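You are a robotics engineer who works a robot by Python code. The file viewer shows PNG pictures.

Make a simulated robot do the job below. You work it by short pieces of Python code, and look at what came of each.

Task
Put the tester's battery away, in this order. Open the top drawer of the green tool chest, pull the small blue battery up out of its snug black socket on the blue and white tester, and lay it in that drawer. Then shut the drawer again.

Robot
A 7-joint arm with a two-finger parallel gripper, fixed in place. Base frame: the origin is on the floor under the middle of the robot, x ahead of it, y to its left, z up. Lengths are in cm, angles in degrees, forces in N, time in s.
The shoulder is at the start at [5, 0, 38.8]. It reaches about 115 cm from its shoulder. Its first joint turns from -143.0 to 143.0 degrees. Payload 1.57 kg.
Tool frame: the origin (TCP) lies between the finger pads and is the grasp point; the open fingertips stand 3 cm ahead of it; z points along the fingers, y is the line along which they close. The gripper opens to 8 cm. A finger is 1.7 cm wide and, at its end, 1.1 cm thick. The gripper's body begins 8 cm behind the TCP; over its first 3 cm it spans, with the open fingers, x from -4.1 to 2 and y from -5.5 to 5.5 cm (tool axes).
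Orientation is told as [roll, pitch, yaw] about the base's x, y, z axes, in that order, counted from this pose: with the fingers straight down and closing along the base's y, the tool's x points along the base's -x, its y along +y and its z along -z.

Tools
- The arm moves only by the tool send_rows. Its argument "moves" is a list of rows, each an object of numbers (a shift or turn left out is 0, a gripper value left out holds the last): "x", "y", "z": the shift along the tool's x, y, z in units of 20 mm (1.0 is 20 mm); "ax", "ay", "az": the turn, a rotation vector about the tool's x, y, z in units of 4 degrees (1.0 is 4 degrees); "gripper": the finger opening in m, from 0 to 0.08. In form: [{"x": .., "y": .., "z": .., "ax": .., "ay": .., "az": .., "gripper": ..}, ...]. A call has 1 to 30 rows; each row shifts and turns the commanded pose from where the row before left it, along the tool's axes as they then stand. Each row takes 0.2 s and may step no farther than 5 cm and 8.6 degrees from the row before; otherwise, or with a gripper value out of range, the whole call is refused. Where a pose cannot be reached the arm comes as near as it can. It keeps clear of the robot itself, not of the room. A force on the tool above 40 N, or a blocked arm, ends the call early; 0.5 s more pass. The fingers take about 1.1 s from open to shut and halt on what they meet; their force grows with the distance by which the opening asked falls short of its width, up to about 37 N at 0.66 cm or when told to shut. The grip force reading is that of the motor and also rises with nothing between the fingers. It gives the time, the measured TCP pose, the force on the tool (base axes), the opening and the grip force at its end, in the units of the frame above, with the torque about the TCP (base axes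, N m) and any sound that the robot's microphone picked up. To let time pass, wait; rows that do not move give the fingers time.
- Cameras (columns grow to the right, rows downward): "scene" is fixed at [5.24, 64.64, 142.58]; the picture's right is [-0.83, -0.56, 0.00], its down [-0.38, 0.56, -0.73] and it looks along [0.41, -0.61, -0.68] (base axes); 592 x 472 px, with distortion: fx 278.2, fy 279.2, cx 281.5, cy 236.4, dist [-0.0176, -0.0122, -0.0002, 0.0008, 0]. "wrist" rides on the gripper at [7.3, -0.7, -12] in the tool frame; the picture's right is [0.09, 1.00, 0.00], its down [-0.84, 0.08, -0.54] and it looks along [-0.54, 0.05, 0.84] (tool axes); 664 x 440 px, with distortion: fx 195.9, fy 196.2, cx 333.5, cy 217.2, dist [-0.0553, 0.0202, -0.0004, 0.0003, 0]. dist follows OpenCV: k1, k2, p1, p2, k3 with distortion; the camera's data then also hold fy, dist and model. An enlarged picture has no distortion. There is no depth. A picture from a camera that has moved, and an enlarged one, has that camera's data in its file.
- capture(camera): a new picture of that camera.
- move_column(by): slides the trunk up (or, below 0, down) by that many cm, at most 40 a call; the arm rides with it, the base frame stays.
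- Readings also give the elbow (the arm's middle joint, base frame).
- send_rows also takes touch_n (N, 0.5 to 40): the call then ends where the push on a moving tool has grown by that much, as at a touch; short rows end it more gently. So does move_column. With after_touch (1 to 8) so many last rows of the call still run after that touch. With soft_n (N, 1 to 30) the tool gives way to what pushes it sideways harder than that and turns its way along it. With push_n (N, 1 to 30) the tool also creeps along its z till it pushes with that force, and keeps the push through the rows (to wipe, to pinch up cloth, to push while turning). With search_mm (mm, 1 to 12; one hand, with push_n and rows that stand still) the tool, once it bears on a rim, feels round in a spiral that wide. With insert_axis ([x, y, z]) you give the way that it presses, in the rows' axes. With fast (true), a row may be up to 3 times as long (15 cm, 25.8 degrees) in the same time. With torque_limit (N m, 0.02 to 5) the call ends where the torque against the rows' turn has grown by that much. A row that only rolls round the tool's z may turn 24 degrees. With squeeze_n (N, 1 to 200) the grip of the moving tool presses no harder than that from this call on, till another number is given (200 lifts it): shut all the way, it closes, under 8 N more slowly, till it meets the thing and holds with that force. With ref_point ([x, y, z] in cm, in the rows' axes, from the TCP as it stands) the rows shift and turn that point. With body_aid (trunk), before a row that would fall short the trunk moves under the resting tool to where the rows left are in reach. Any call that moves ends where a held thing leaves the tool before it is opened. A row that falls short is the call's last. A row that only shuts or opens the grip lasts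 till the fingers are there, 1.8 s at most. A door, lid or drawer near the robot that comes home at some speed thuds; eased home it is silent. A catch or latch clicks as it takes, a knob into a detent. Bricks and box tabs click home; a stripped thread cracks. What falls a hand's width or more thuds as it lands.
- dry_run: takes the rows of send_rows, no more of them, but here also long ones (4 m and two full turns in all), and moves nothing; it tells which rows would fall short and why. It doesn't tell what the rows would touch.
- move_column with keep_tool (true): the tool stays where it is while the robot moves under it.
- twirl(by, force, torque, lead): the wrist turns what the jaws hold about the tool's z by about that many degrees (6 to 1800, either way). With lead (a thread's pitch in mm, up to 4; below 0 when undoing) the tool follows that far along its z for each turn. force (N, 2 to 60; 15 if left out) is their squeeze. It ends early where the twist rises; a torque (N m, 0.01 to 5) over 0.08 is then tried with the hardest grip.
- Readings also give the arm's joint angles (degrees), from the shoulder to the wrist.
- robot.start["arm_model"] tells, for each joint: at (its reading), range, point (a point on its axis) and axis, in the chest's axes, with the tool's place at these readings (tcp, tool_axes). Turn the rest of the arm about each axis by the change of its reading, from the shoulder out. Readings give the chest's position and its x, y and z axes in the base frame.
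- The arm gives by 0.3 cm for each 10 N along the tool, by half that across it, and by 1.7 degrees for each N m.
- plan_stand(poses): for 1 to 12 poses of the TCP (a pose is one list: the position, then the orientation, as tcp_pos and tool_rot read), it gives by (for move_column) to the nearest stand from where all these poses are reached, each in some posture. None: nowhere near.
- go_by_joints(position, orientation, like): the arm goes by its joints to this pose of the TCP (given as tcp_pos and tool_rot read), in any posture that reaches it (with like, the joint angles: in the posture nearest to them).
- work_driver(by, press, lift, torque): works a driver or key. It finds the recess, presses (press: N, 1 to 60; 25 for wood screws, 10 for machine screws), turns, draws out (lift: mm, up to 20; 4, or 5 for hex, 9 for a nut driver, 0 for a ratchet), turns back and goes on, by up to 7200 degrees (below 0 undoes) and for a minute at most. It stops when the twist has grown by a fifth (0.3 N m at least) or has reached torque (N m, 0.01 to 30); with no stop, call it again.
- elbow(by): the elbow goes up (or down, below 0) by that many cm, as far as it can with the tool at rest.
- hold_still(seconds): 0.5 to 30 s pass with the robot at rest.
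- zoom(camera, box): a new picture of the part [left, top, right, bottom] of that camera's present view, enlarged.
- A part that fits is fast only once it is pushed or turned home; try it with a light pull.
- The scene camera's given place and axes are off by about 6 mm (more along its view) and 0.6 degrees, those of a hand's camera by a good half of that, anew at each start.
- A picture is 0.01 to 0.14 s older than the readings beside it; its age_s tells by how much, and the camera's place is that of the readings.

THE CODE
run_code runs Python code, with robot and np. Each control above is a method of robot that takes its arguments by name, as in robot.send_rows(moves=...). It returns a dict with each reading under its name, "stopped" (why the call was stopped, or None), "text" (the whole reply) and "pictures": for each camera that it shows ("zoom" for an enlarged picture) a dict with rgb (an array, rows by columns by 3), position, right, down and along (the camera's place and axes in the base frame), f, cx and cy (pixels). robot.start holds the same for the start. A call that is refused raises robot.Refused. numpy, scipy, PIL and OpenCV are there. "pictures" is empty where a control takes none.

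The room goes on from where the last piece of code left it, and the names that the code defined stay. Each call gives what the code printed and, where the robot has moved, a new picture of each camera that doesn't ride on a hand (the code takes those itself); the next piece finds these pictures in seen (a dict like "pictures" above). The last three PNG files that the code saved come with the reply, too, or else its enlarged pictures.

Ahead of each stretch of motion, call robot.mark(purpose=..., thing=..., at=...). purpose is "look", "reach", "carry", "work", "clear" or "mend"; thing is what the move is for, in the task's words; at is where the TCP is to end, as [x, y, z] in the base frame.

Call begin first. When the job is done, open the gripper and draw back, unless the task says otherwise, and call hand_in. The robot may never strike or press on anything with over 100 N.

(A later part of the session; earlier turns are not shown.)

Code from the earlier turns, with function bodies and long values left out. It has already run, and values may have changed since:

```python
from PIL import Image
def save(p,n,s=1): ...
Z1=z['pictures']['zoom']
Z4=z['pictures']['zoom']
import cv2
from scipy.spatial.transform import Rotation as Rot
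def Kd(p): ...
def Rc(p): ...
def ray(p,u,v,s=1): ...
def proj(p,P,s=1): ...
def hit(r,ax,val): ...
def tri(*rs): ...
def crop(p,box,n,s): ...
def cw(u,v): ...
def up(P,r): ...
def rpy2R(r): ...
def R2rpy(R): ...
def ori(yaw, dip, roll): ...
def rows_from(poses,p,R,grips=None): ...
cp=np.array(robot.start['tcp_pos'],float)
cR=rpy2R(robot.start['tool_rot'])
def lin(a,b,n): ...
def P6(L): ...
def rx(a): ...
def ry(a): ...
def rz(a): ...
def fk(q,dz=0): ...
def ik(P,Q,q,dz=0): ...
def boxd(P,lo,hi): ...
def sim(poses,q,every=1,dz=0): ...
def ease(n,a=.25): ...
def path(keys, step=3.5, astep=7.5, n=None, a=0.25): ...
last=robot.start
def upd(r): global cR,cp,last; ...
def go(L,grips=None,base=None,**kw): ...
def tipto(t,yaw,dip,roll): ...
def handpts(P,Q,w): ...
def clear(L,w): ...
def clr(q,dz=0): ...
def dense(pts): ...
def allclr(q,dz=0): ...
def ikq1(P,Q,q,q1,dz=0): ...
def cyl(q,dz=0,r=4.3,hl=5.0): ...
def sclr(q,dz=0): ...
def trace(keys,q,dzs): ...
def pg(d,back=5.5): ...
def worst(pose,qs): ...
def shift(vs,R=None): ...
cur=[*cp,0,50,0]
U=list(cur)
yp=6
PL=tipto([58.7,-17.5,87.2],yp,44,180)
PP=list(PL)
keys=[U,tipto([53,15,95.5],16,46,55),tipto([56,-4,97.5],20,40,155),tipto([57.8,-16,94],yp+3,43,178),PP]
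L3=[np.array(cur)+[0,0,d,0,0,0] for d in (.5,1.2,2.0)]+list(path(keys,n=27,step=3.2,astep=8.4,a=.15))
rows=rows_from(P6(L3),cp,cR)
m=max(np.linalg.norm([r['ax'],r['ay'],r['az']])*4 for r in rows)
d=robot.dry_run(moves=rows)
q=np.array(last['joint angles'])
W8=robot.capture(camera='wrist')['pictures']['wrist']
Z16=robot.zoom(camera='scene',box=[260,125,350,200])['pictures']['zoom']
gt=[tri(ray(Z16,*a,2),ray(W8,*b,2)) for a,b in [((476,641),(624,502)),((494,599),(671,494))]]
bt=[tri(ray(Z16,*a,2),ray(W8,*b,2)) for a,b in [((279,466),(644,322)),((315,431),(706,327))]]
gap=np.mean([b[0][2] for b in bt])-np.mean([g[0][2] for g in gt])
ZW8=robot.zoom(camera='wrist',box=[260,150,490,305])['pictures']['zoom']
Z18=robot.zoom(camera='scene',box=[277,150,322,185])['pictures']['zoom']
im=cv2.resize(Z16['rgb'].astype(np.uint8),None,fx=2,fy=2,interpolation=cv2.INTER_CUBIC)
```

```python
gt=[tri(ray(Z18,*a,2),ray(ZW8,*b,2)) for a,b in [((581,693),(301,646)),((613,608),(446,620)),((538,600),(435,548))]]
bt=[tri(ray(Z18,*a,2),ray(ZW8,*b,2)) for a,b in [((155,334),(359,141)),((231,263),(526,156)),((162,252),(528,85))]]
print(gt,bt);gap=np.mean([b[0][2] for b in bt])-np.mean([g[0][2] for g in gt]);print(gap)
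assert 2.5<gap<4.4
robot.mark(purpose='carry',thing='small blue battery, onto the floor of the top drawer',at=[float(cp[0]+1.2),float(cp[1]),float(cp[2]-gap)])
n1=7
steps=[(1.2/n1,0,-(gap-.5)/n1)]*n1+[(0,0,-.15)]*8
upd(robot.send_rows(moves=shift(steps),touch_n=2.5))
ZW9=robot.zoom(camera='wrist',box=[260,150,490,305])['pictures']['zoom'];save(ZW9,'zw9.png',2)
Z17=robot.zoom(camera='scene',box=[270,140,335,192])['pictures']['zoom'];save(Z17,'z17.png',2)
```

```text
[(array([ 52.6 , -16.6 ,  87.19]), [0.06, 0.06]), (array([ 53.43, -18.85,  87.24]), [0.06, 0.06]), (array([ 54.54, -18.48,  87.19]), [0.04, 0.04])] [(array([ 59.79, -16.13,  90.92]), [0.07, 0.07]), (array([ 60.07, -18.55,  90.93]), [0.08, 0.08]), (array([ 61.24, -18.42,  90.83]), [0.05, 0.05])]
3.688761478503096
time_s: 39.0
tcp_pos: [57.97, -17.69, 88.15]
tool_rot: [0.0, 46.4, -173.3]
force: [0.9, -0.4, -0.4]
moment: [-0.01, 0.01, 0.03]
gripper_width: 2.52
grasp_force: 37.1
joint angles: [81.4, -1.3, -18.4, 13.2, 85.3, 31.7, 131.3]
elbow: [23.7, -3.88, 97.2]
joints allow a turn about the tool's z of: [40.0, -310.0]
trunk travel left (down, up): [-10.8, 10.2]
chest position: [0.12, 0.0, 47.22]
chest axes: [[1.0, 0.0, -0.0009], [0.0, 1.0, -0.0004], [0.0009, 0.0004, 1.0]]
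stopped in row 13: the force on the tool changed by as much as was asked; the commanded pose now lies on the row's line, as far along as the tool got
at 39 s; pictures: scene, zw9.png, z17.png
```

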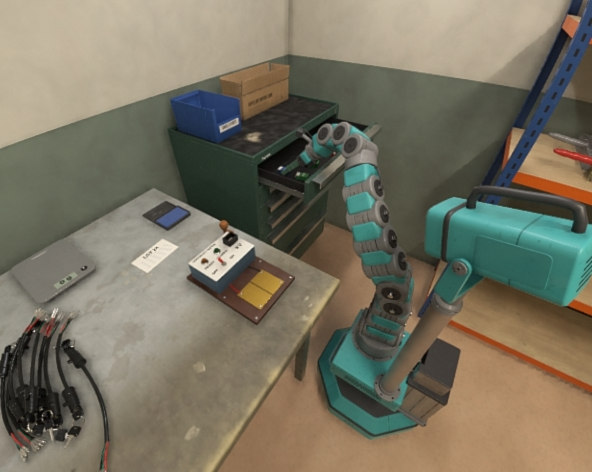

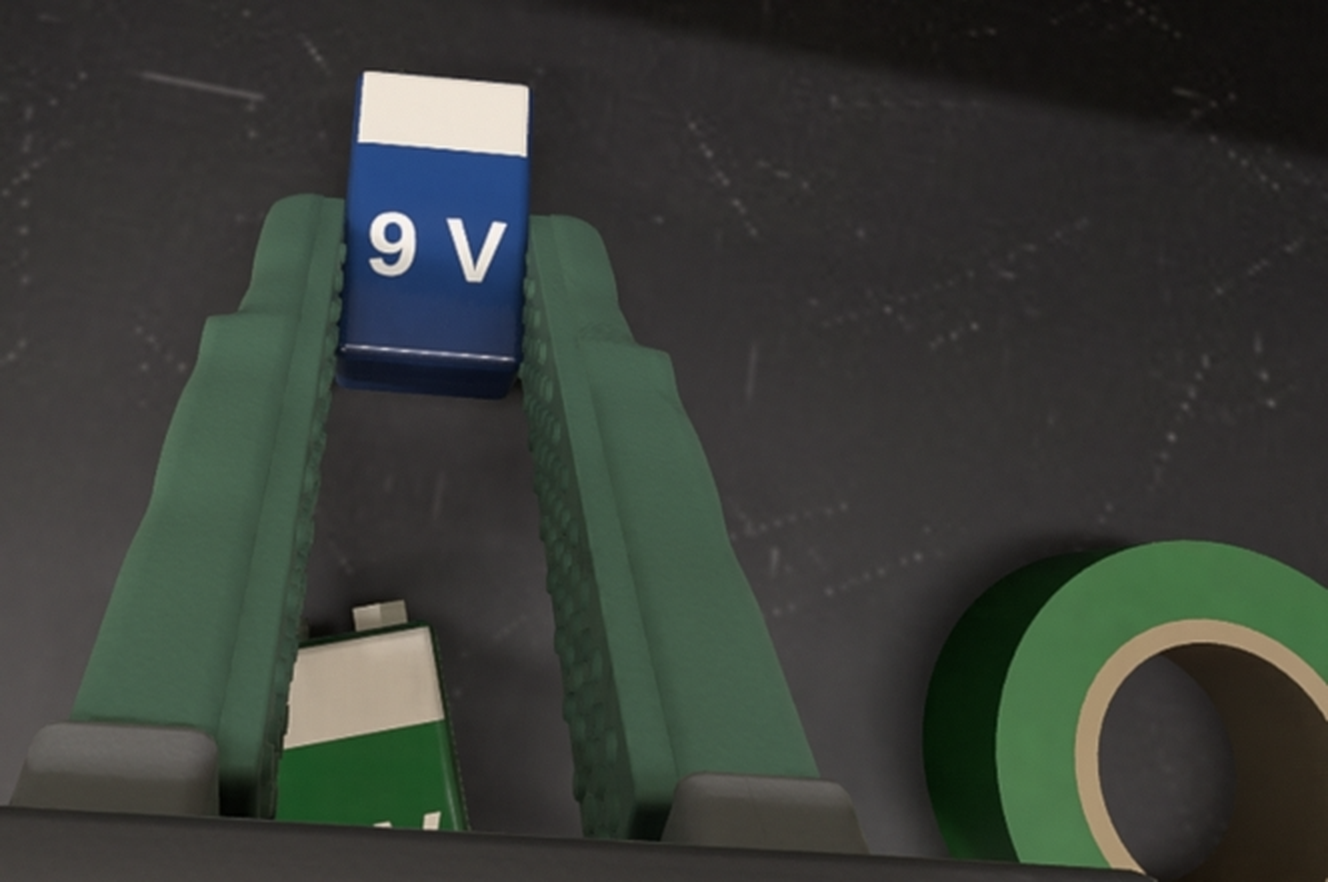

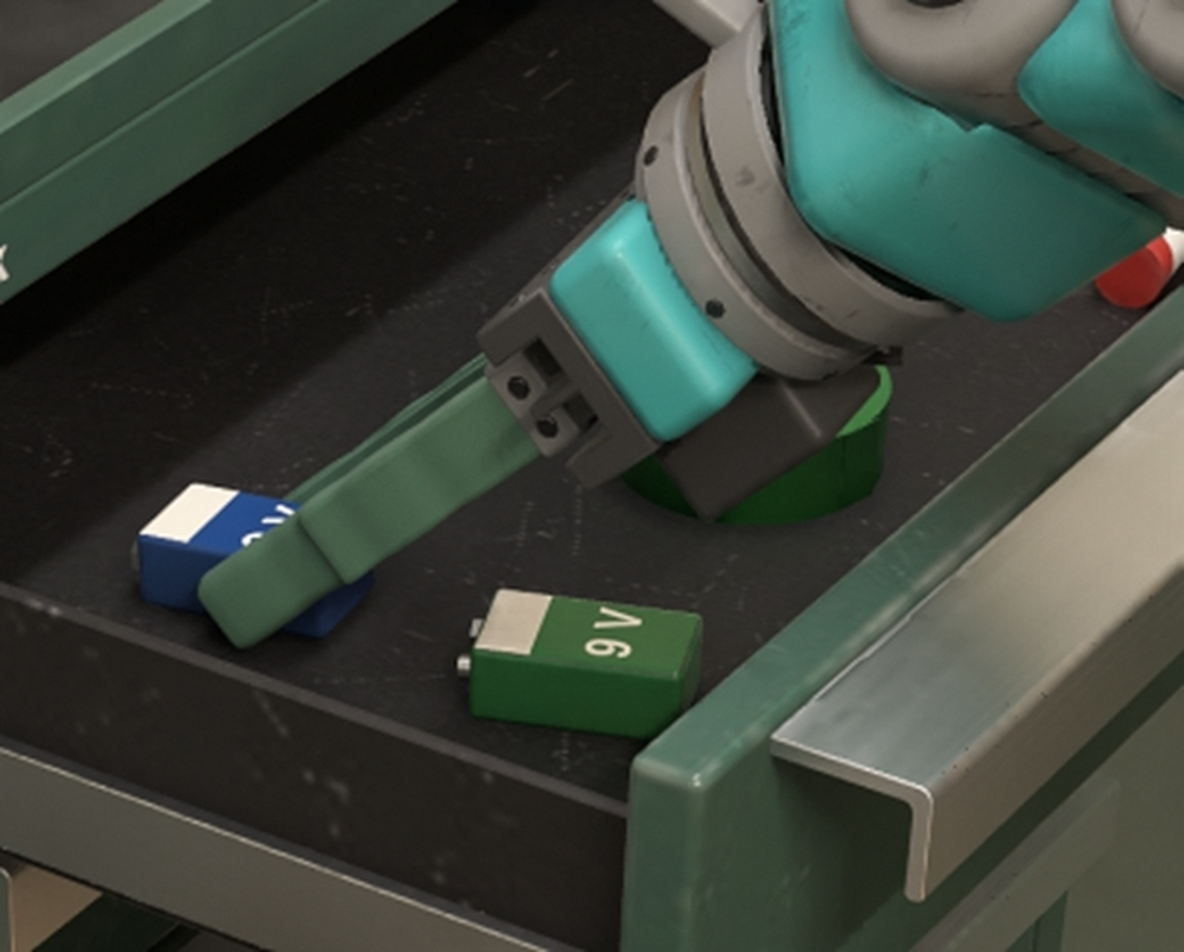

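```python
q=np.array(last['joint angles']);cur=[*cp,6.7,43.6,180];print(Rot.from_matrix(cR.T@ori(*cur[3:])).magnitude()*57.3)
tip=cp+3*cR[:,2];print(tip)
for yy,dp,rl in ((-24,40,180),(-34,40,180),(-38,30,180),(-38,45,180)):
    keys=[cur,tipto(tip+[-3.2,-.4,4.2],6.5,43,180),tipto([47,-17.5+(yy+17.5)*.5,97],3,min(dp,40),rl),tipto([38,yy+1,96],0,dp,rl),tipto([36.6,yy,91.4],0,dp,rl)]
    L4=path(keys,step=3);L5=lin(keys[-1],tipto([59.6,yy,91.4],0,dp,rl),6)
    print(yy,dp,len(L4),clear(L4,4.2));qa=q.copy()
    for i,v_ in enumerate(list(L4)+L5):
        qa,e=ik(*P6([v_])[0],qa)
        if i%3==0 or i>=len(L4)+5: print('  ',i,v_,qa.round(0),'%.1f'%e,sclr(qa))
    print(robot.dry_run(moves=rows_from(P6(list(L4)+L5),cp,cR))['text'])
```

```text
1.2910642560914624e-14
[ 60.13 -17.44  86.08]
-24 40 14 {'handle': 1.8, 'front': 1.3, 'side': 7.7, 'chest': 2.4, 'tester': 35.0, 'table': 28.1, 'batt': 35.8}
   0 [ 57.65 -17.71  88.66   6.7   43.55 180.  ] [ 82.  -1. -18.  13.  85.  32. 133.] 0.0 [ 7.7 14.1  8.7]
   3 [ 53.11 -18.42  93.92   6.2   42.5  180.  ] [ 86.  -1. -14.  11.  82.  34. 136.] 0.0 [ 9.2 12.2  8.8]
   6 [ 46.38 -20.41  98.67   3.62  40.15 180.  ] [ 90.  -1. -10.  10.  79.  36. 136.] 0.0 [10.6 10.2  8.7]
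   9 [ 38.09 -22.29  98.49   0.6   40.   180.  ] [ 95.  -2.  -6.  13.  73.  38. 128.] 0.0 [9.9 7.1 7.7]
   12 [ 34.34 -23.91  93.91   0.    40.   180.  ] [ 97.  -4.  -5.  17.  68.  38. 115.] 0.0 [8.4 5.4 6.9]
   15 [ 41.97 -24.    93.33   0.    40.   180.  ] [ 92.  -3.  -9.  16.  75.  35. 121.] 0.0 [8.  7.5 7.2]
   18 [ 53.47 -24.    93.33   0.    40.   180.  ] [ 87.  -0. -15.  11.  81.  32. 136.] 0.0 [10.  13.8  9.2]
   19 [ 57.3  -24.    93.33   0.    40.   180.  ] [ 88.   2. -16.   8.  81.  31. 143.] 0.0 [11.9 16.6  9.6]
every row is in reach
-34 40 16 {'handle': 1.8, 'front': 1.3, 'side': 7.7, 'chest': 2.4, 'tester': 35.0, 'table': 28.0, 'batt': 35.7}
   0 [ 57.68 -17.69  88.59   6.7   43.55 180.  ] [ 82.  -1. -18.  13.  85.  32. 132.] 0.0 [ 7.7 14.1  8.7]
   3 [ 53.54 -18.48  93.47   6.31  42.67 180.  ] [ 86.  -1. -14.  11.  82.  34. 135.] 0.0 [ 9.2 12.5  8.8]
   6 [ 48.   -22.94  97.97   4.3   40.57 180.  ] [ 90.   1. -10.   9.  79.  36. 138.] 0.0 [12.5 13.6  9.4]
   9 [ 41.62 -28.32  98.83   1.86  40.   180.  ] [ 95.   2.  -7.   9.  75.  37. 134.] 0.0 [14.4 15.3  9.3]
   12 [ 35.26 -33.32  97.39   0.    40.   180.  ] [ 99.   3.  -5.   9.  71.  38. 127.] 0.0 [14.8 16.5  9.2]
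   15 [ 34.3  -34.    93.33   0.    40.   180.  ] [ 99.   1.  -6.  13.  69.  37. 116.] 0.0 [13.6 14.2  9.2]
   18 [ 45.8  -34.    93.33   0.    40.   180.  ] [ 94.   3. -11.  10.  75.  34. 129.] 0.0 [14.9 17.6  9.3]
   21 [ 57.3  -34.    93.33   0.    40.   180.  ] [ 81.  12. -12.  -2.  63.  33. 158.] 0.0 [17.  32.3  9.9]
every row is in reach
-38 30 17 {'handle': 1.9, 'front': 1.3, 'side': 7.7, 'chest': 2.4, 'tester': 35.0, 'table': 28.0, 'batt': 35.7}
   0 [ 57.69 -17.69  88.57   6.7   43.59 180.  ] [ 82.  -1. -18.  13.  85.  32. 132.] 0.0 [ 7.7 14.1  8.7]
   3 [ 53.67 -18.46  93.28   6.34  42.33 180.  ] [ 85.  -1. -15.  11.  83.  34. 135.] 0.0 [ 9.  12.4  8.8]
   6 [ 48.27 -23.54  97.37   4.51  33.7  180.  ] [ 87.  -1. -10.  13.  81.  33. 128.] 0.0 [10.3 11.2  8.8]
   9 [ 42.58 -29.73  98.47   2.34  30.   180.  ] [ 91.   0.  -7.  13.  78.  34. 123.] 0.0 [12.7 13.3  9.4]
   12 [ 36.67 -35.86  97.87   0.21  30.   180.  ] [ 96.   2.  -4.  12.  74.  35. 120.] 0.0 [14.6 16.5  9.2]
   15 [ 34.08 -37.97  93.39   0.    30.   180.  ] [ 97.   2.  -4.  15.  72.  35. 109.] 0.0 [14.3 15.8  9.2]
   18 [ 41.67 -38.    92.9    0.    30.   180.  ] [ 92.   2.  -7.  14.  76.  32. 114.] 0.0 [14.6 16.9  9.4]
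   21 [ 53.17 -38.    92.9    0.    30.   180.  ] [ 88.   6. -12.  10.  79.  29. 127.] 0.0 [15.6 21.9  9.6]
   22 [ 57.  -38.   92.9   0.   30.  180. ] [ 87.   8. -13.   7.  78.  28. 135.] 0.0 [16.2 25.3  9.6]
every row is in reach
-38 45 17 {'handle': 1.7, 'front': 1.3, 'side': 7.7, 'chest': 2.4, 'tester': 35.0, 'table': 28.0, 'batt': 35.7}
   0 [ 57.69 -17.69  88.57   6.7   43.56 180.  ] [ 82.  -1. -18.  13.  85.  32. 132.] 0.0 [ 7.6 14.1  8.7]
   3 [ 53.71 -18.45  93.31   6.35  42.72 180.  ] [ 86.  -1. -15.  11.  83.  34. 135.] 0.0 [ 9.1 12.5  8.8]
   6 [ 48.51 -23.46  97.66   4.53  40.75 180.  ] [ 90.   2. -11.   8.  79.  36. 138.] 0.0 [12.9 14.4  9.4]
   9 [ 42.96 -29.68  98.9    2.35  40.47 180.  ] [ 94.   4.  -8.   6.  76.  37. 138.] 0.0 [15.4 18.4  9.3]
   12 [ 37.13 -35.86  98.42   0.21  44.49 180.  ] [ 92.   9.  -4.  -0.  70.  39. 148.] 3.8 [16.9 27.7  9.4]
   15 [ 34.55 -37.97  94.01   0.    45.   180.  ] [100.   5.  -6.   7.  68.  39. 126.] 0.0 [16.  20.5  9.2]
   18 [ 42.15 -38.    93.52   0.    45.   180.  ] [ 96.   7.  -9.   5.  71.  37. 136.] 0.0 [16.5 23.8  9.2]
   21 [ 53.65 -38.    93.52   0.    45.   180.  ] [ 50.  15.   3.  -6.  37.  39. 154.] 2.7 [15.8 35.2 11.4]
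   22 [ 57.48 -38.    93.52   0.    45.   180.  ] [ 46.  16.   3.  -6.  32.  39. 154.] 2.3 [15.5 35.5 11.4]
would fall short: row 13, 23 (row 13: joint 6 at its end (1 is at the shoulder); short by 1.2 cm and 1.0 degrees; the last pose is in reach with the trunk moved by 5.0 cm; with body_aid the robot looks for a place from which the rows are in reach)
at 39 s; pictures: scene
```

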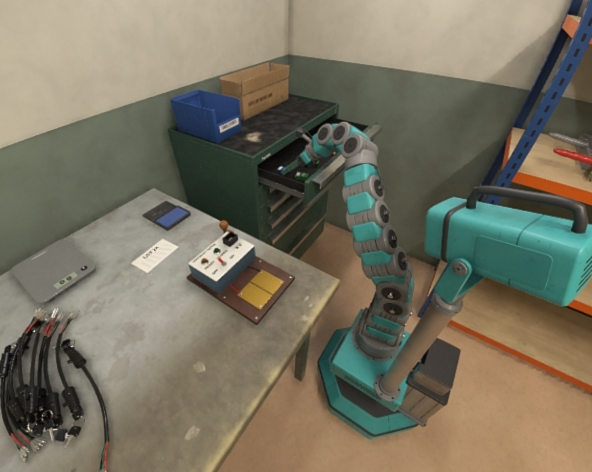

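```python
yy=-32;dp=30
keys=[cur,tipto(tip+[-3.0,-.35,4.2],6.5,43,180),tipto([47,-24.5,97],3,33,180),tipto([37.8,yy+1,95.8],0,dp,180),tipto([36.6,yy,90.9],0,dp,180)]
L4=path(keys,step=3);print(len(L4),clear(L4,4.2))
d=robot.dry_run(moves=rows_from(P6(list(L4)+lin(keys[-1],tipto([60.5,yy,90.9],0,dp,180),6)),cp,cR));print(d['text']);assert 'every row' in d['text']
b=(cp.copy(),cR.copy())
robot.mark(purpose='clear',thing='small blue battery',at=[float(v) for v in cp])
upd(robot.send_rows(moves=[dict(gripper=.042)]))
assert last['gripper_width']>3.9
robot.mark(purpose='reach',thing='handle of the top drawer, to shut it',at=[float(v) for v in keys[-1][:3]])
go(L4)
q=np.array(last['joint angles']);print(sclr(q))
W10=robot.capture(camera='wrist')['pictures']['wrist'];save(W10,'w10.png',2)
Z19=robot.zoom(camera='scene',box=[250,100,400,215])['pictures']['zoom'];save(Z19,'z19.png',2)
```

```text
15 {'handle': 1.9, 'front': 1.3, 'side': 7.7, 'chest': 2.4, 'tester': 35.0, 'table': 28.0, 'batt': 35.8}
every row is in reach
time_s: 39.7
tcp_pos: [58.06, -17.55, 87.9]
tool_rot: [0.0, 46.4, -173.3]
force: [0.9, -1.0, 0.6]
mean force: [-0.06, -0.29, -0.12]
moment: [0.01, 0.04, -0.03]
gripper_width: 4.22
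grasp_force: 0.0
joint angles: [81.3, -1.4, -18.5, 13.2, 85.3, 31.7, 131.3]
elbow: [23.75, -3.66, 97.2]
joints allow a turn about the tool's z of: [40.0, -310.0]
trunk travel left (down, up): [-10.8, 10.2]
chest position: [0.13, 0.0, 47.22]
chest axes: [[1.0, 0.0, -0.001], [0.0, 1.0, -0.0005], [0.001, 0.0005, 1.0]]
time_s: 43.2
tcp_pos: [33.69, -32.04, 92.6]
tool_rot: [-0.2, 59.9, 179.3]
force: [-0.1, -0.5, 0.1]
moment: [-0.02, 0.04, 0.01]
gripper_width: 4.22
grasp_force: 0.0
joint angles: [95.8, -1.8, -3.2, 18.9, 69.1, 34.2, 105.6]
elbow: [7.13, -8.82, 100.28]
joints allow a turn about the tool's z of: [70.0, -360.0]
trunk travel left (down, up): [-10.8, 10.2]
chest position: [0.07, -0.02, 47.17]
chest axes: [[1.0, 0.0, 0.0003], [0.0, 1.0, 0.0], [-0.0003, 0.0, 1.0]]
[11.2 10.3  8. ]
at 43 s; pictures: scene, w10.png, z19.png
```

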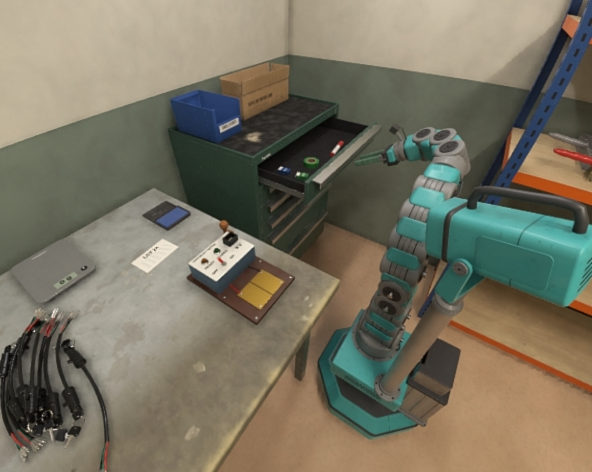

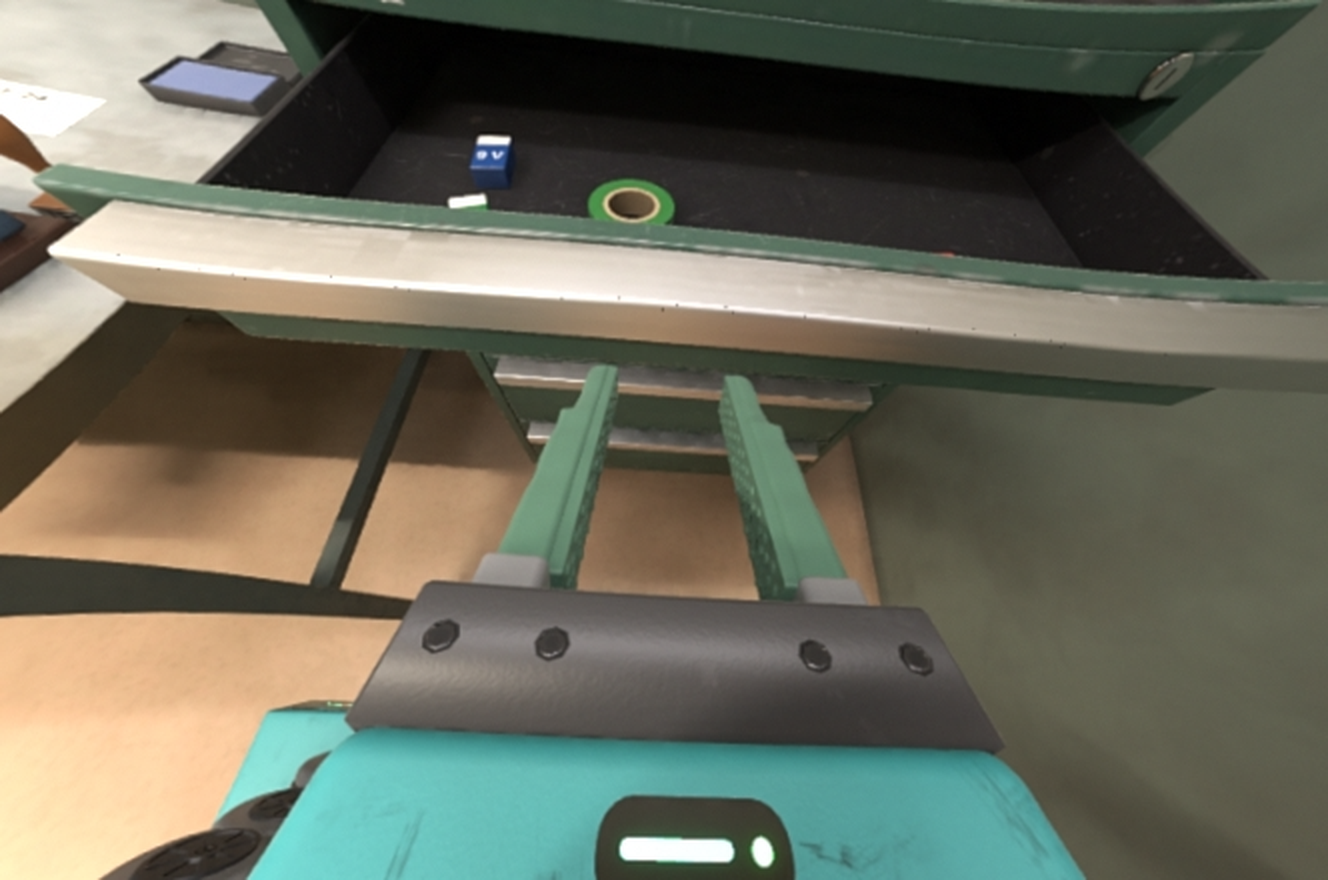

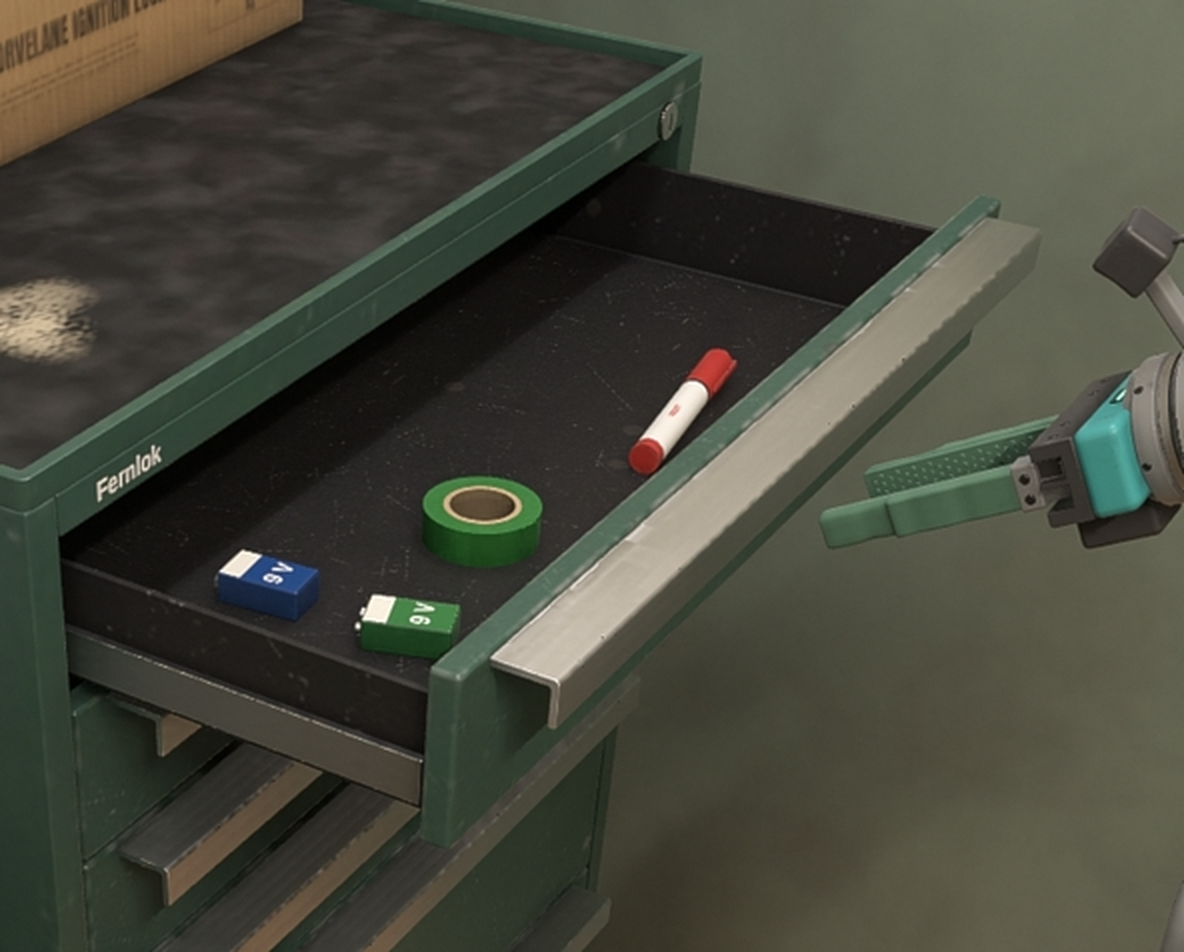

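```python
print(hit(ray(W10,665,308,2),2,92.7),hit(ray(W10,662,343,2),2,90.4))
lead=cp+cR@np.array([.85,0,3]);print(lead)
D=58.5-lead[0]
w=np.array([.4,.6,.6,.5,.45,.45,.55,.7,.85,1,1.15,1.25,1.25,1.25,1.25,1.25,1.25,1.25,1.2,1.1,1,.85,.7,.55,.4]);w=w/w.sum()*D
robot.mark(purpose='work',thing='top drawer of the green tool chest (push shut)',at=[float(cp[0]+60.1-lead[0]),float(cp[1]),float(cp[2]-.15)])
upd(robot.send_rows(moves=shift([(v_,0,-.05 if i<3 else 0) for i,v_ in enumerate(w)])))
assert last['stopped'] is None
upd(robot.send_rows(moves=shift([(.3,0,0)]*4+[(.15,0,0)]*9),touch_n=14))
print(cp+cR@np.array([.85,0,3]))
W11=robot.capture(camera='wrist')['pictures']['wrist'];save(W11,'w11.png',2)
Z20=robot.zoom(camera='scene',box=[240,135,310,205])['pictures']['zoom'];save(Z20,'z20.png',2)
```

```text
[ 39.04 -31.72  92.7 ] [ 39.1  -31.74  90.4 ]
[ 36.71 -32.07  91.83]
time_s: 48.7
tcp_pos: [55.43, -31.87, 92.53]
tool_rot: [-0.2, 59.9, 179.4]
force: [-2.4, -0.2, 1.1]
moment: [0.02, 0.03, 0.09]
gripper_width: 4.22
grasp_force: 0.5
joint angles: [82.3, 2.3, -13.0, 13.2, 81.1, 27.9, 125.2]
elbow: [20.21, -13.4, 98.08]
joints allow a turn about the tool's z of: [40.0, -300.0]
trunk travel left (down, up): [-10.8, 10.2]
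chest position: [0.1, -0.03, 47.22]
chest axes: [[1.0, -0.0001, -0.0003], [0.0001, 1.0, 0.0002], [0.0003, -0.0002, 1.0]]
time_s: 51.5
tcp_pos: [56.97, -31.95, 92.45]
tool_rot: [-0.4, 59.5, 179.5]
force: [-4.1, 0.0, 0.9]
moment: [-0.03, 0.02, 0.0]
gripper_width: 4.22
grasp_force: 0.1
joint angles: [81.8, 3.3, -13.5, 12.0, 80.2, 27.6, 128.2]
elbow: [20.86, -14.38, 97.24]
joints allow a turn about the tool's z of: [40.0, -300.0]
trunk travel left (down, up): [-10.8, 10.2]
chest position: [0.09, -0.03, 47.22]
chest axes: [[1.0, 0.0002, -0.0001], [-0.0002, 1.0, 0.0002], [0.0001, -0.0002, 1.0]]
heard: click
stopped in row 12: the force on the tool changed by as much as was asked; the commanded pose now lies on the row's line, as far along as the tool got
[ 59.99 -31.96  91.66]
at 52 s; pictures: scene, w11.png, z20.png
```

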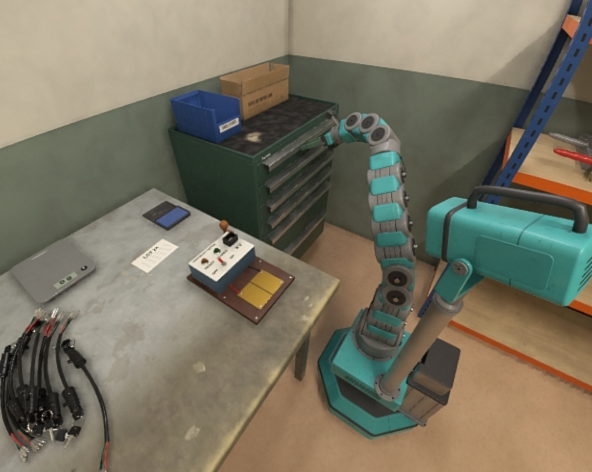

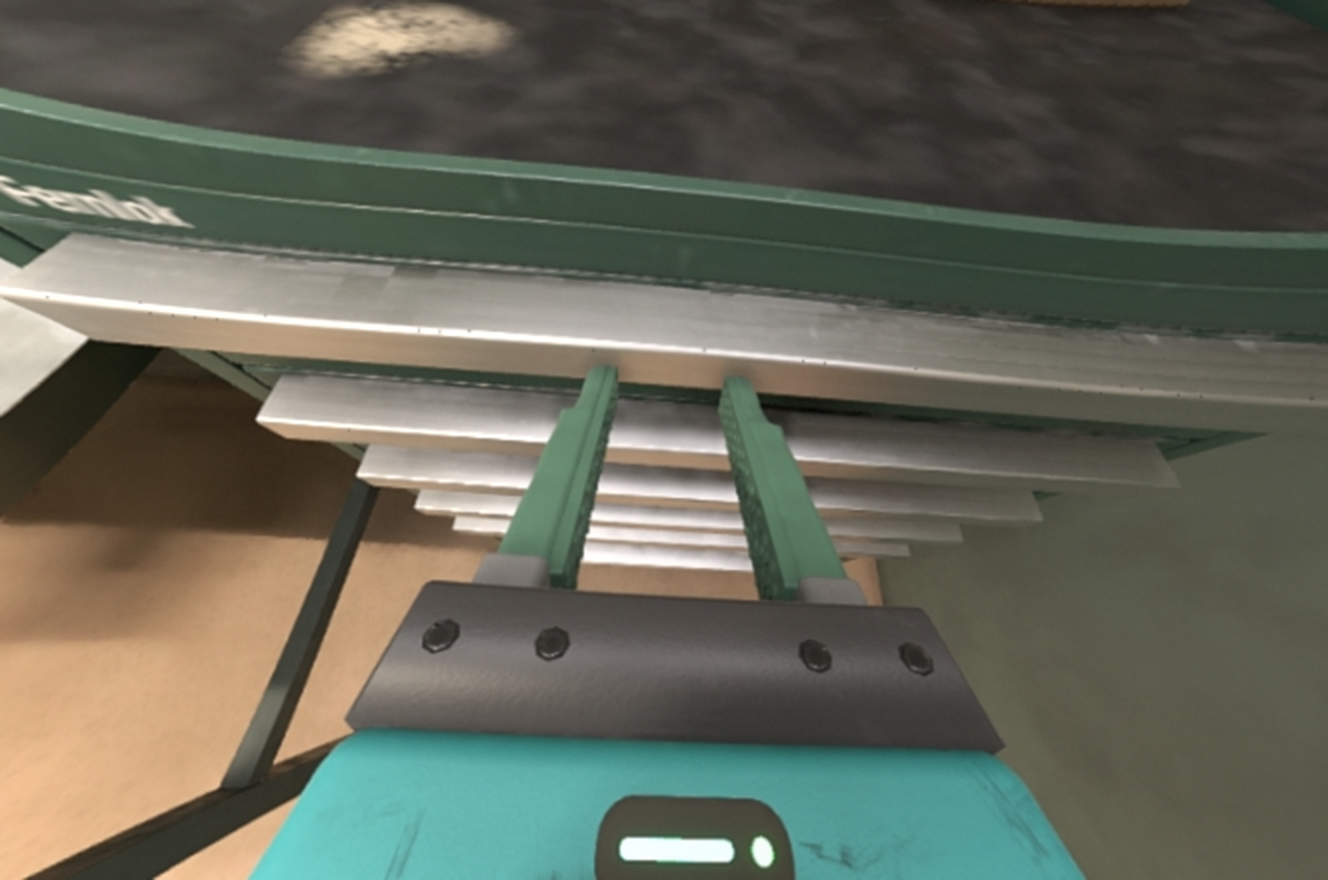

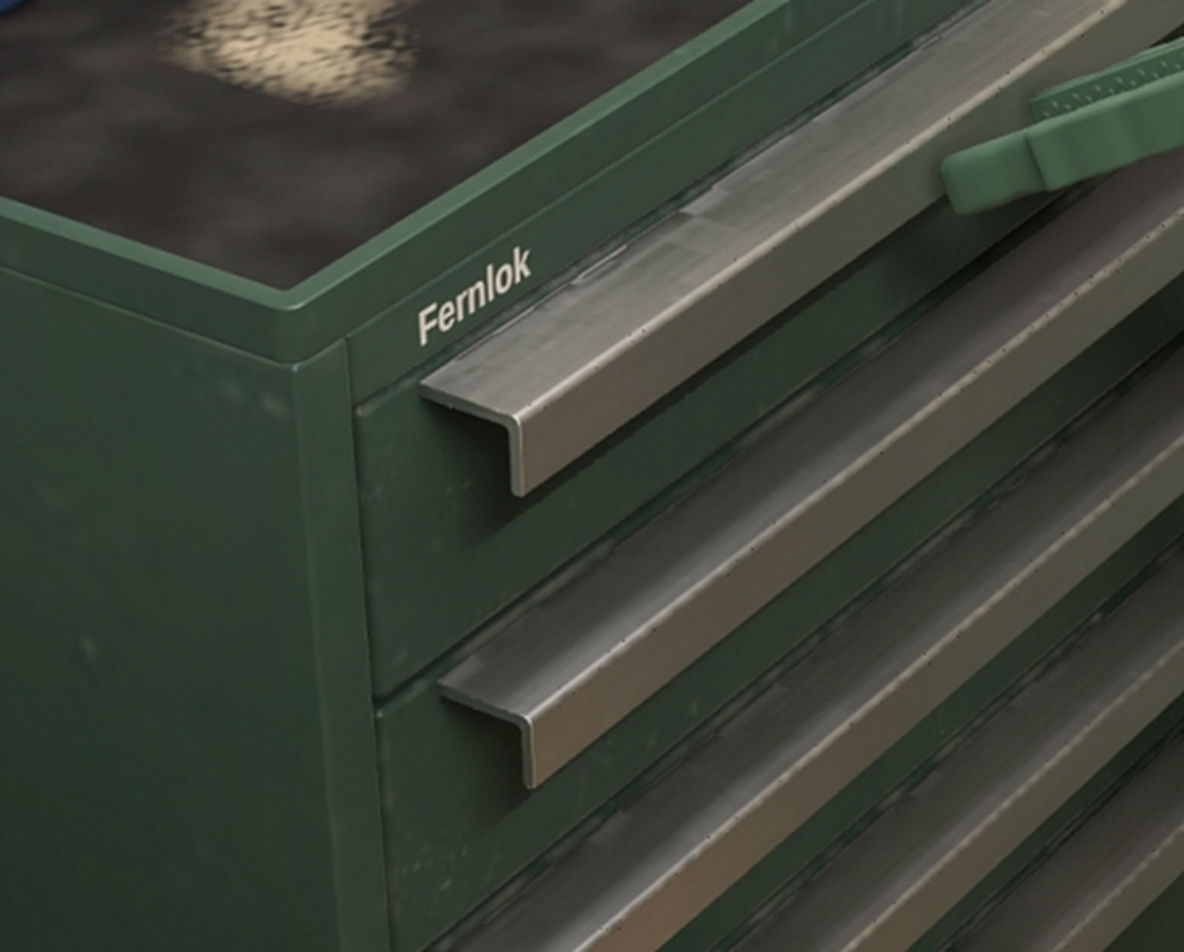

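```python
st=np.diff(np.r_[0,ease(8,.35)]);dv=np.array([-13,0,2.])
robot.mark(purpose='clear',thing='top drawer of the green tool chest',at=[float(v) for v in cp+dv])
rows=shift([dv*s_ for s_ in st]);rows[2]['gripper']=.08
upd(robot.send_rows(moves=rows))
Z21=robot.zoom(camera='scene',box=[240,135,310,205])['pictures']['zoom']
Z22=robot.zoom(camera='scene',box=[180,200,300,330])['pictures']['zoom']
Image.fromarray(np.vstack([np.hstack([Z4['rgb'],Z21['rgb']]),np.hstack([Z1['rgb'],Z22['rgb']])]).astype(np.uint8)).save('cmp.png')
```

```text
time_s: 53.6
tcp_pos: [44.23, -31.87, 94.41]
tool_rot: [-0.5, 59.8, 179.2]
force: [-0.9, 0.8, 0.3]
moment: [-0.01, -0.03, 0.01]
gripper_width: 7.99
grasp_force: 0.1
joint angles: [87.0, 0.0, -7.6, 16.0, 75.2, 31.4, 117.2]
elbow: [13.35, -10.63, 100.21]
joints allow a turn about the tool's z of: [50.0, -300.0]
trunk travel left (down, up): [-10.8, 10.2]
chest position: [0.09, -0.03, 47.21]
chest axes: [[1.0, 0.0, -0.0002], [0.0, 1.0, 0.0001], [0.0002, -0.0001, 1.0]]
at 54 s; pictures: scene, cmp.png
```

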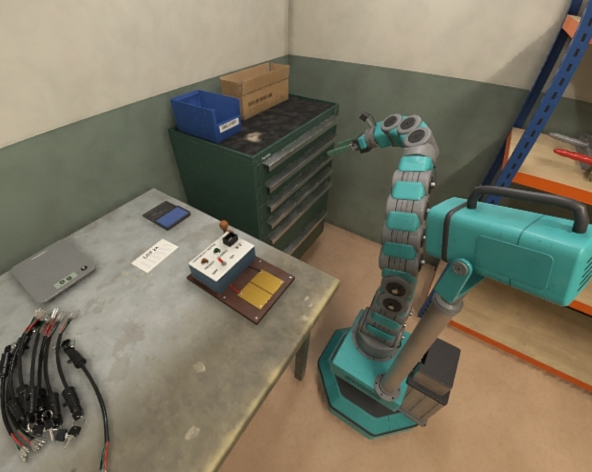

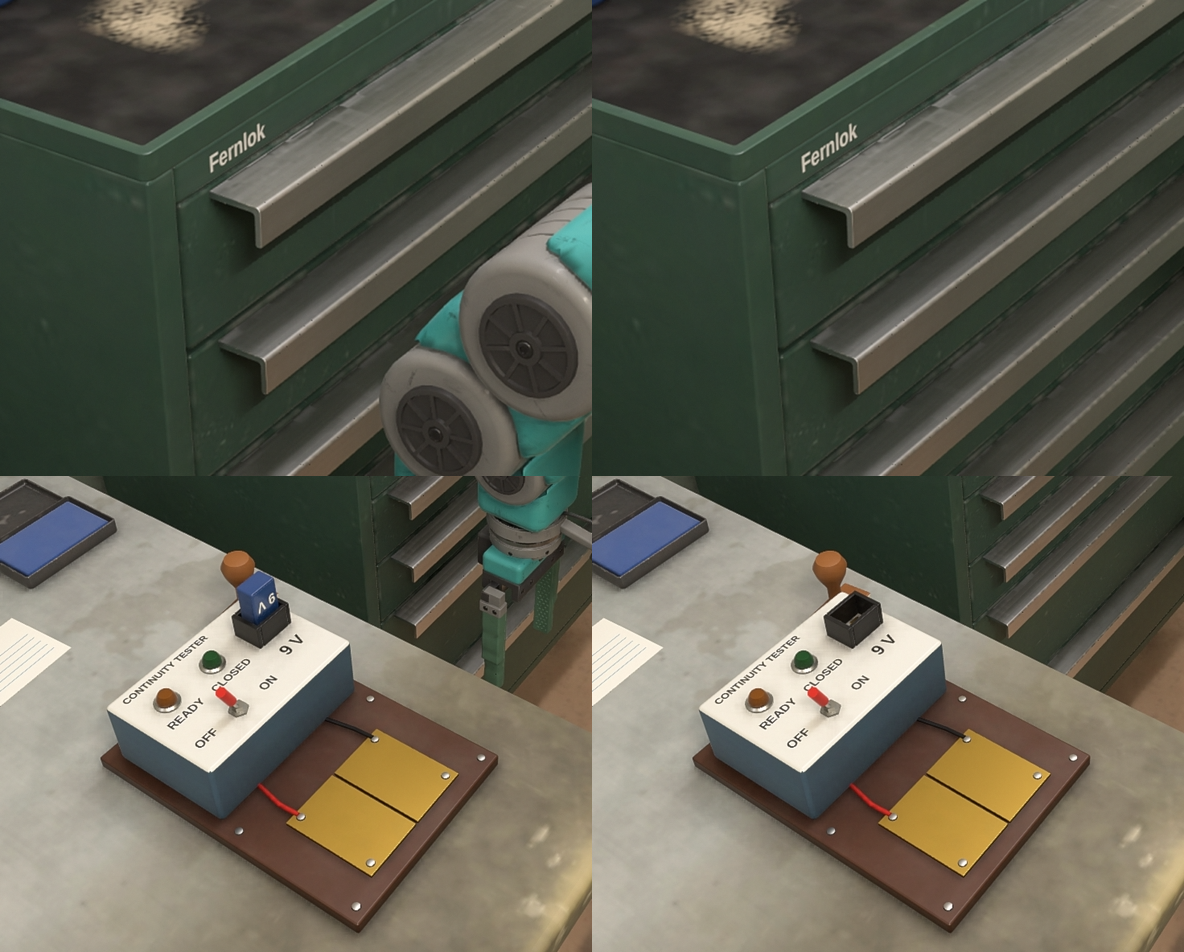

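Request:
hand_in()

```text
Handed in.
```

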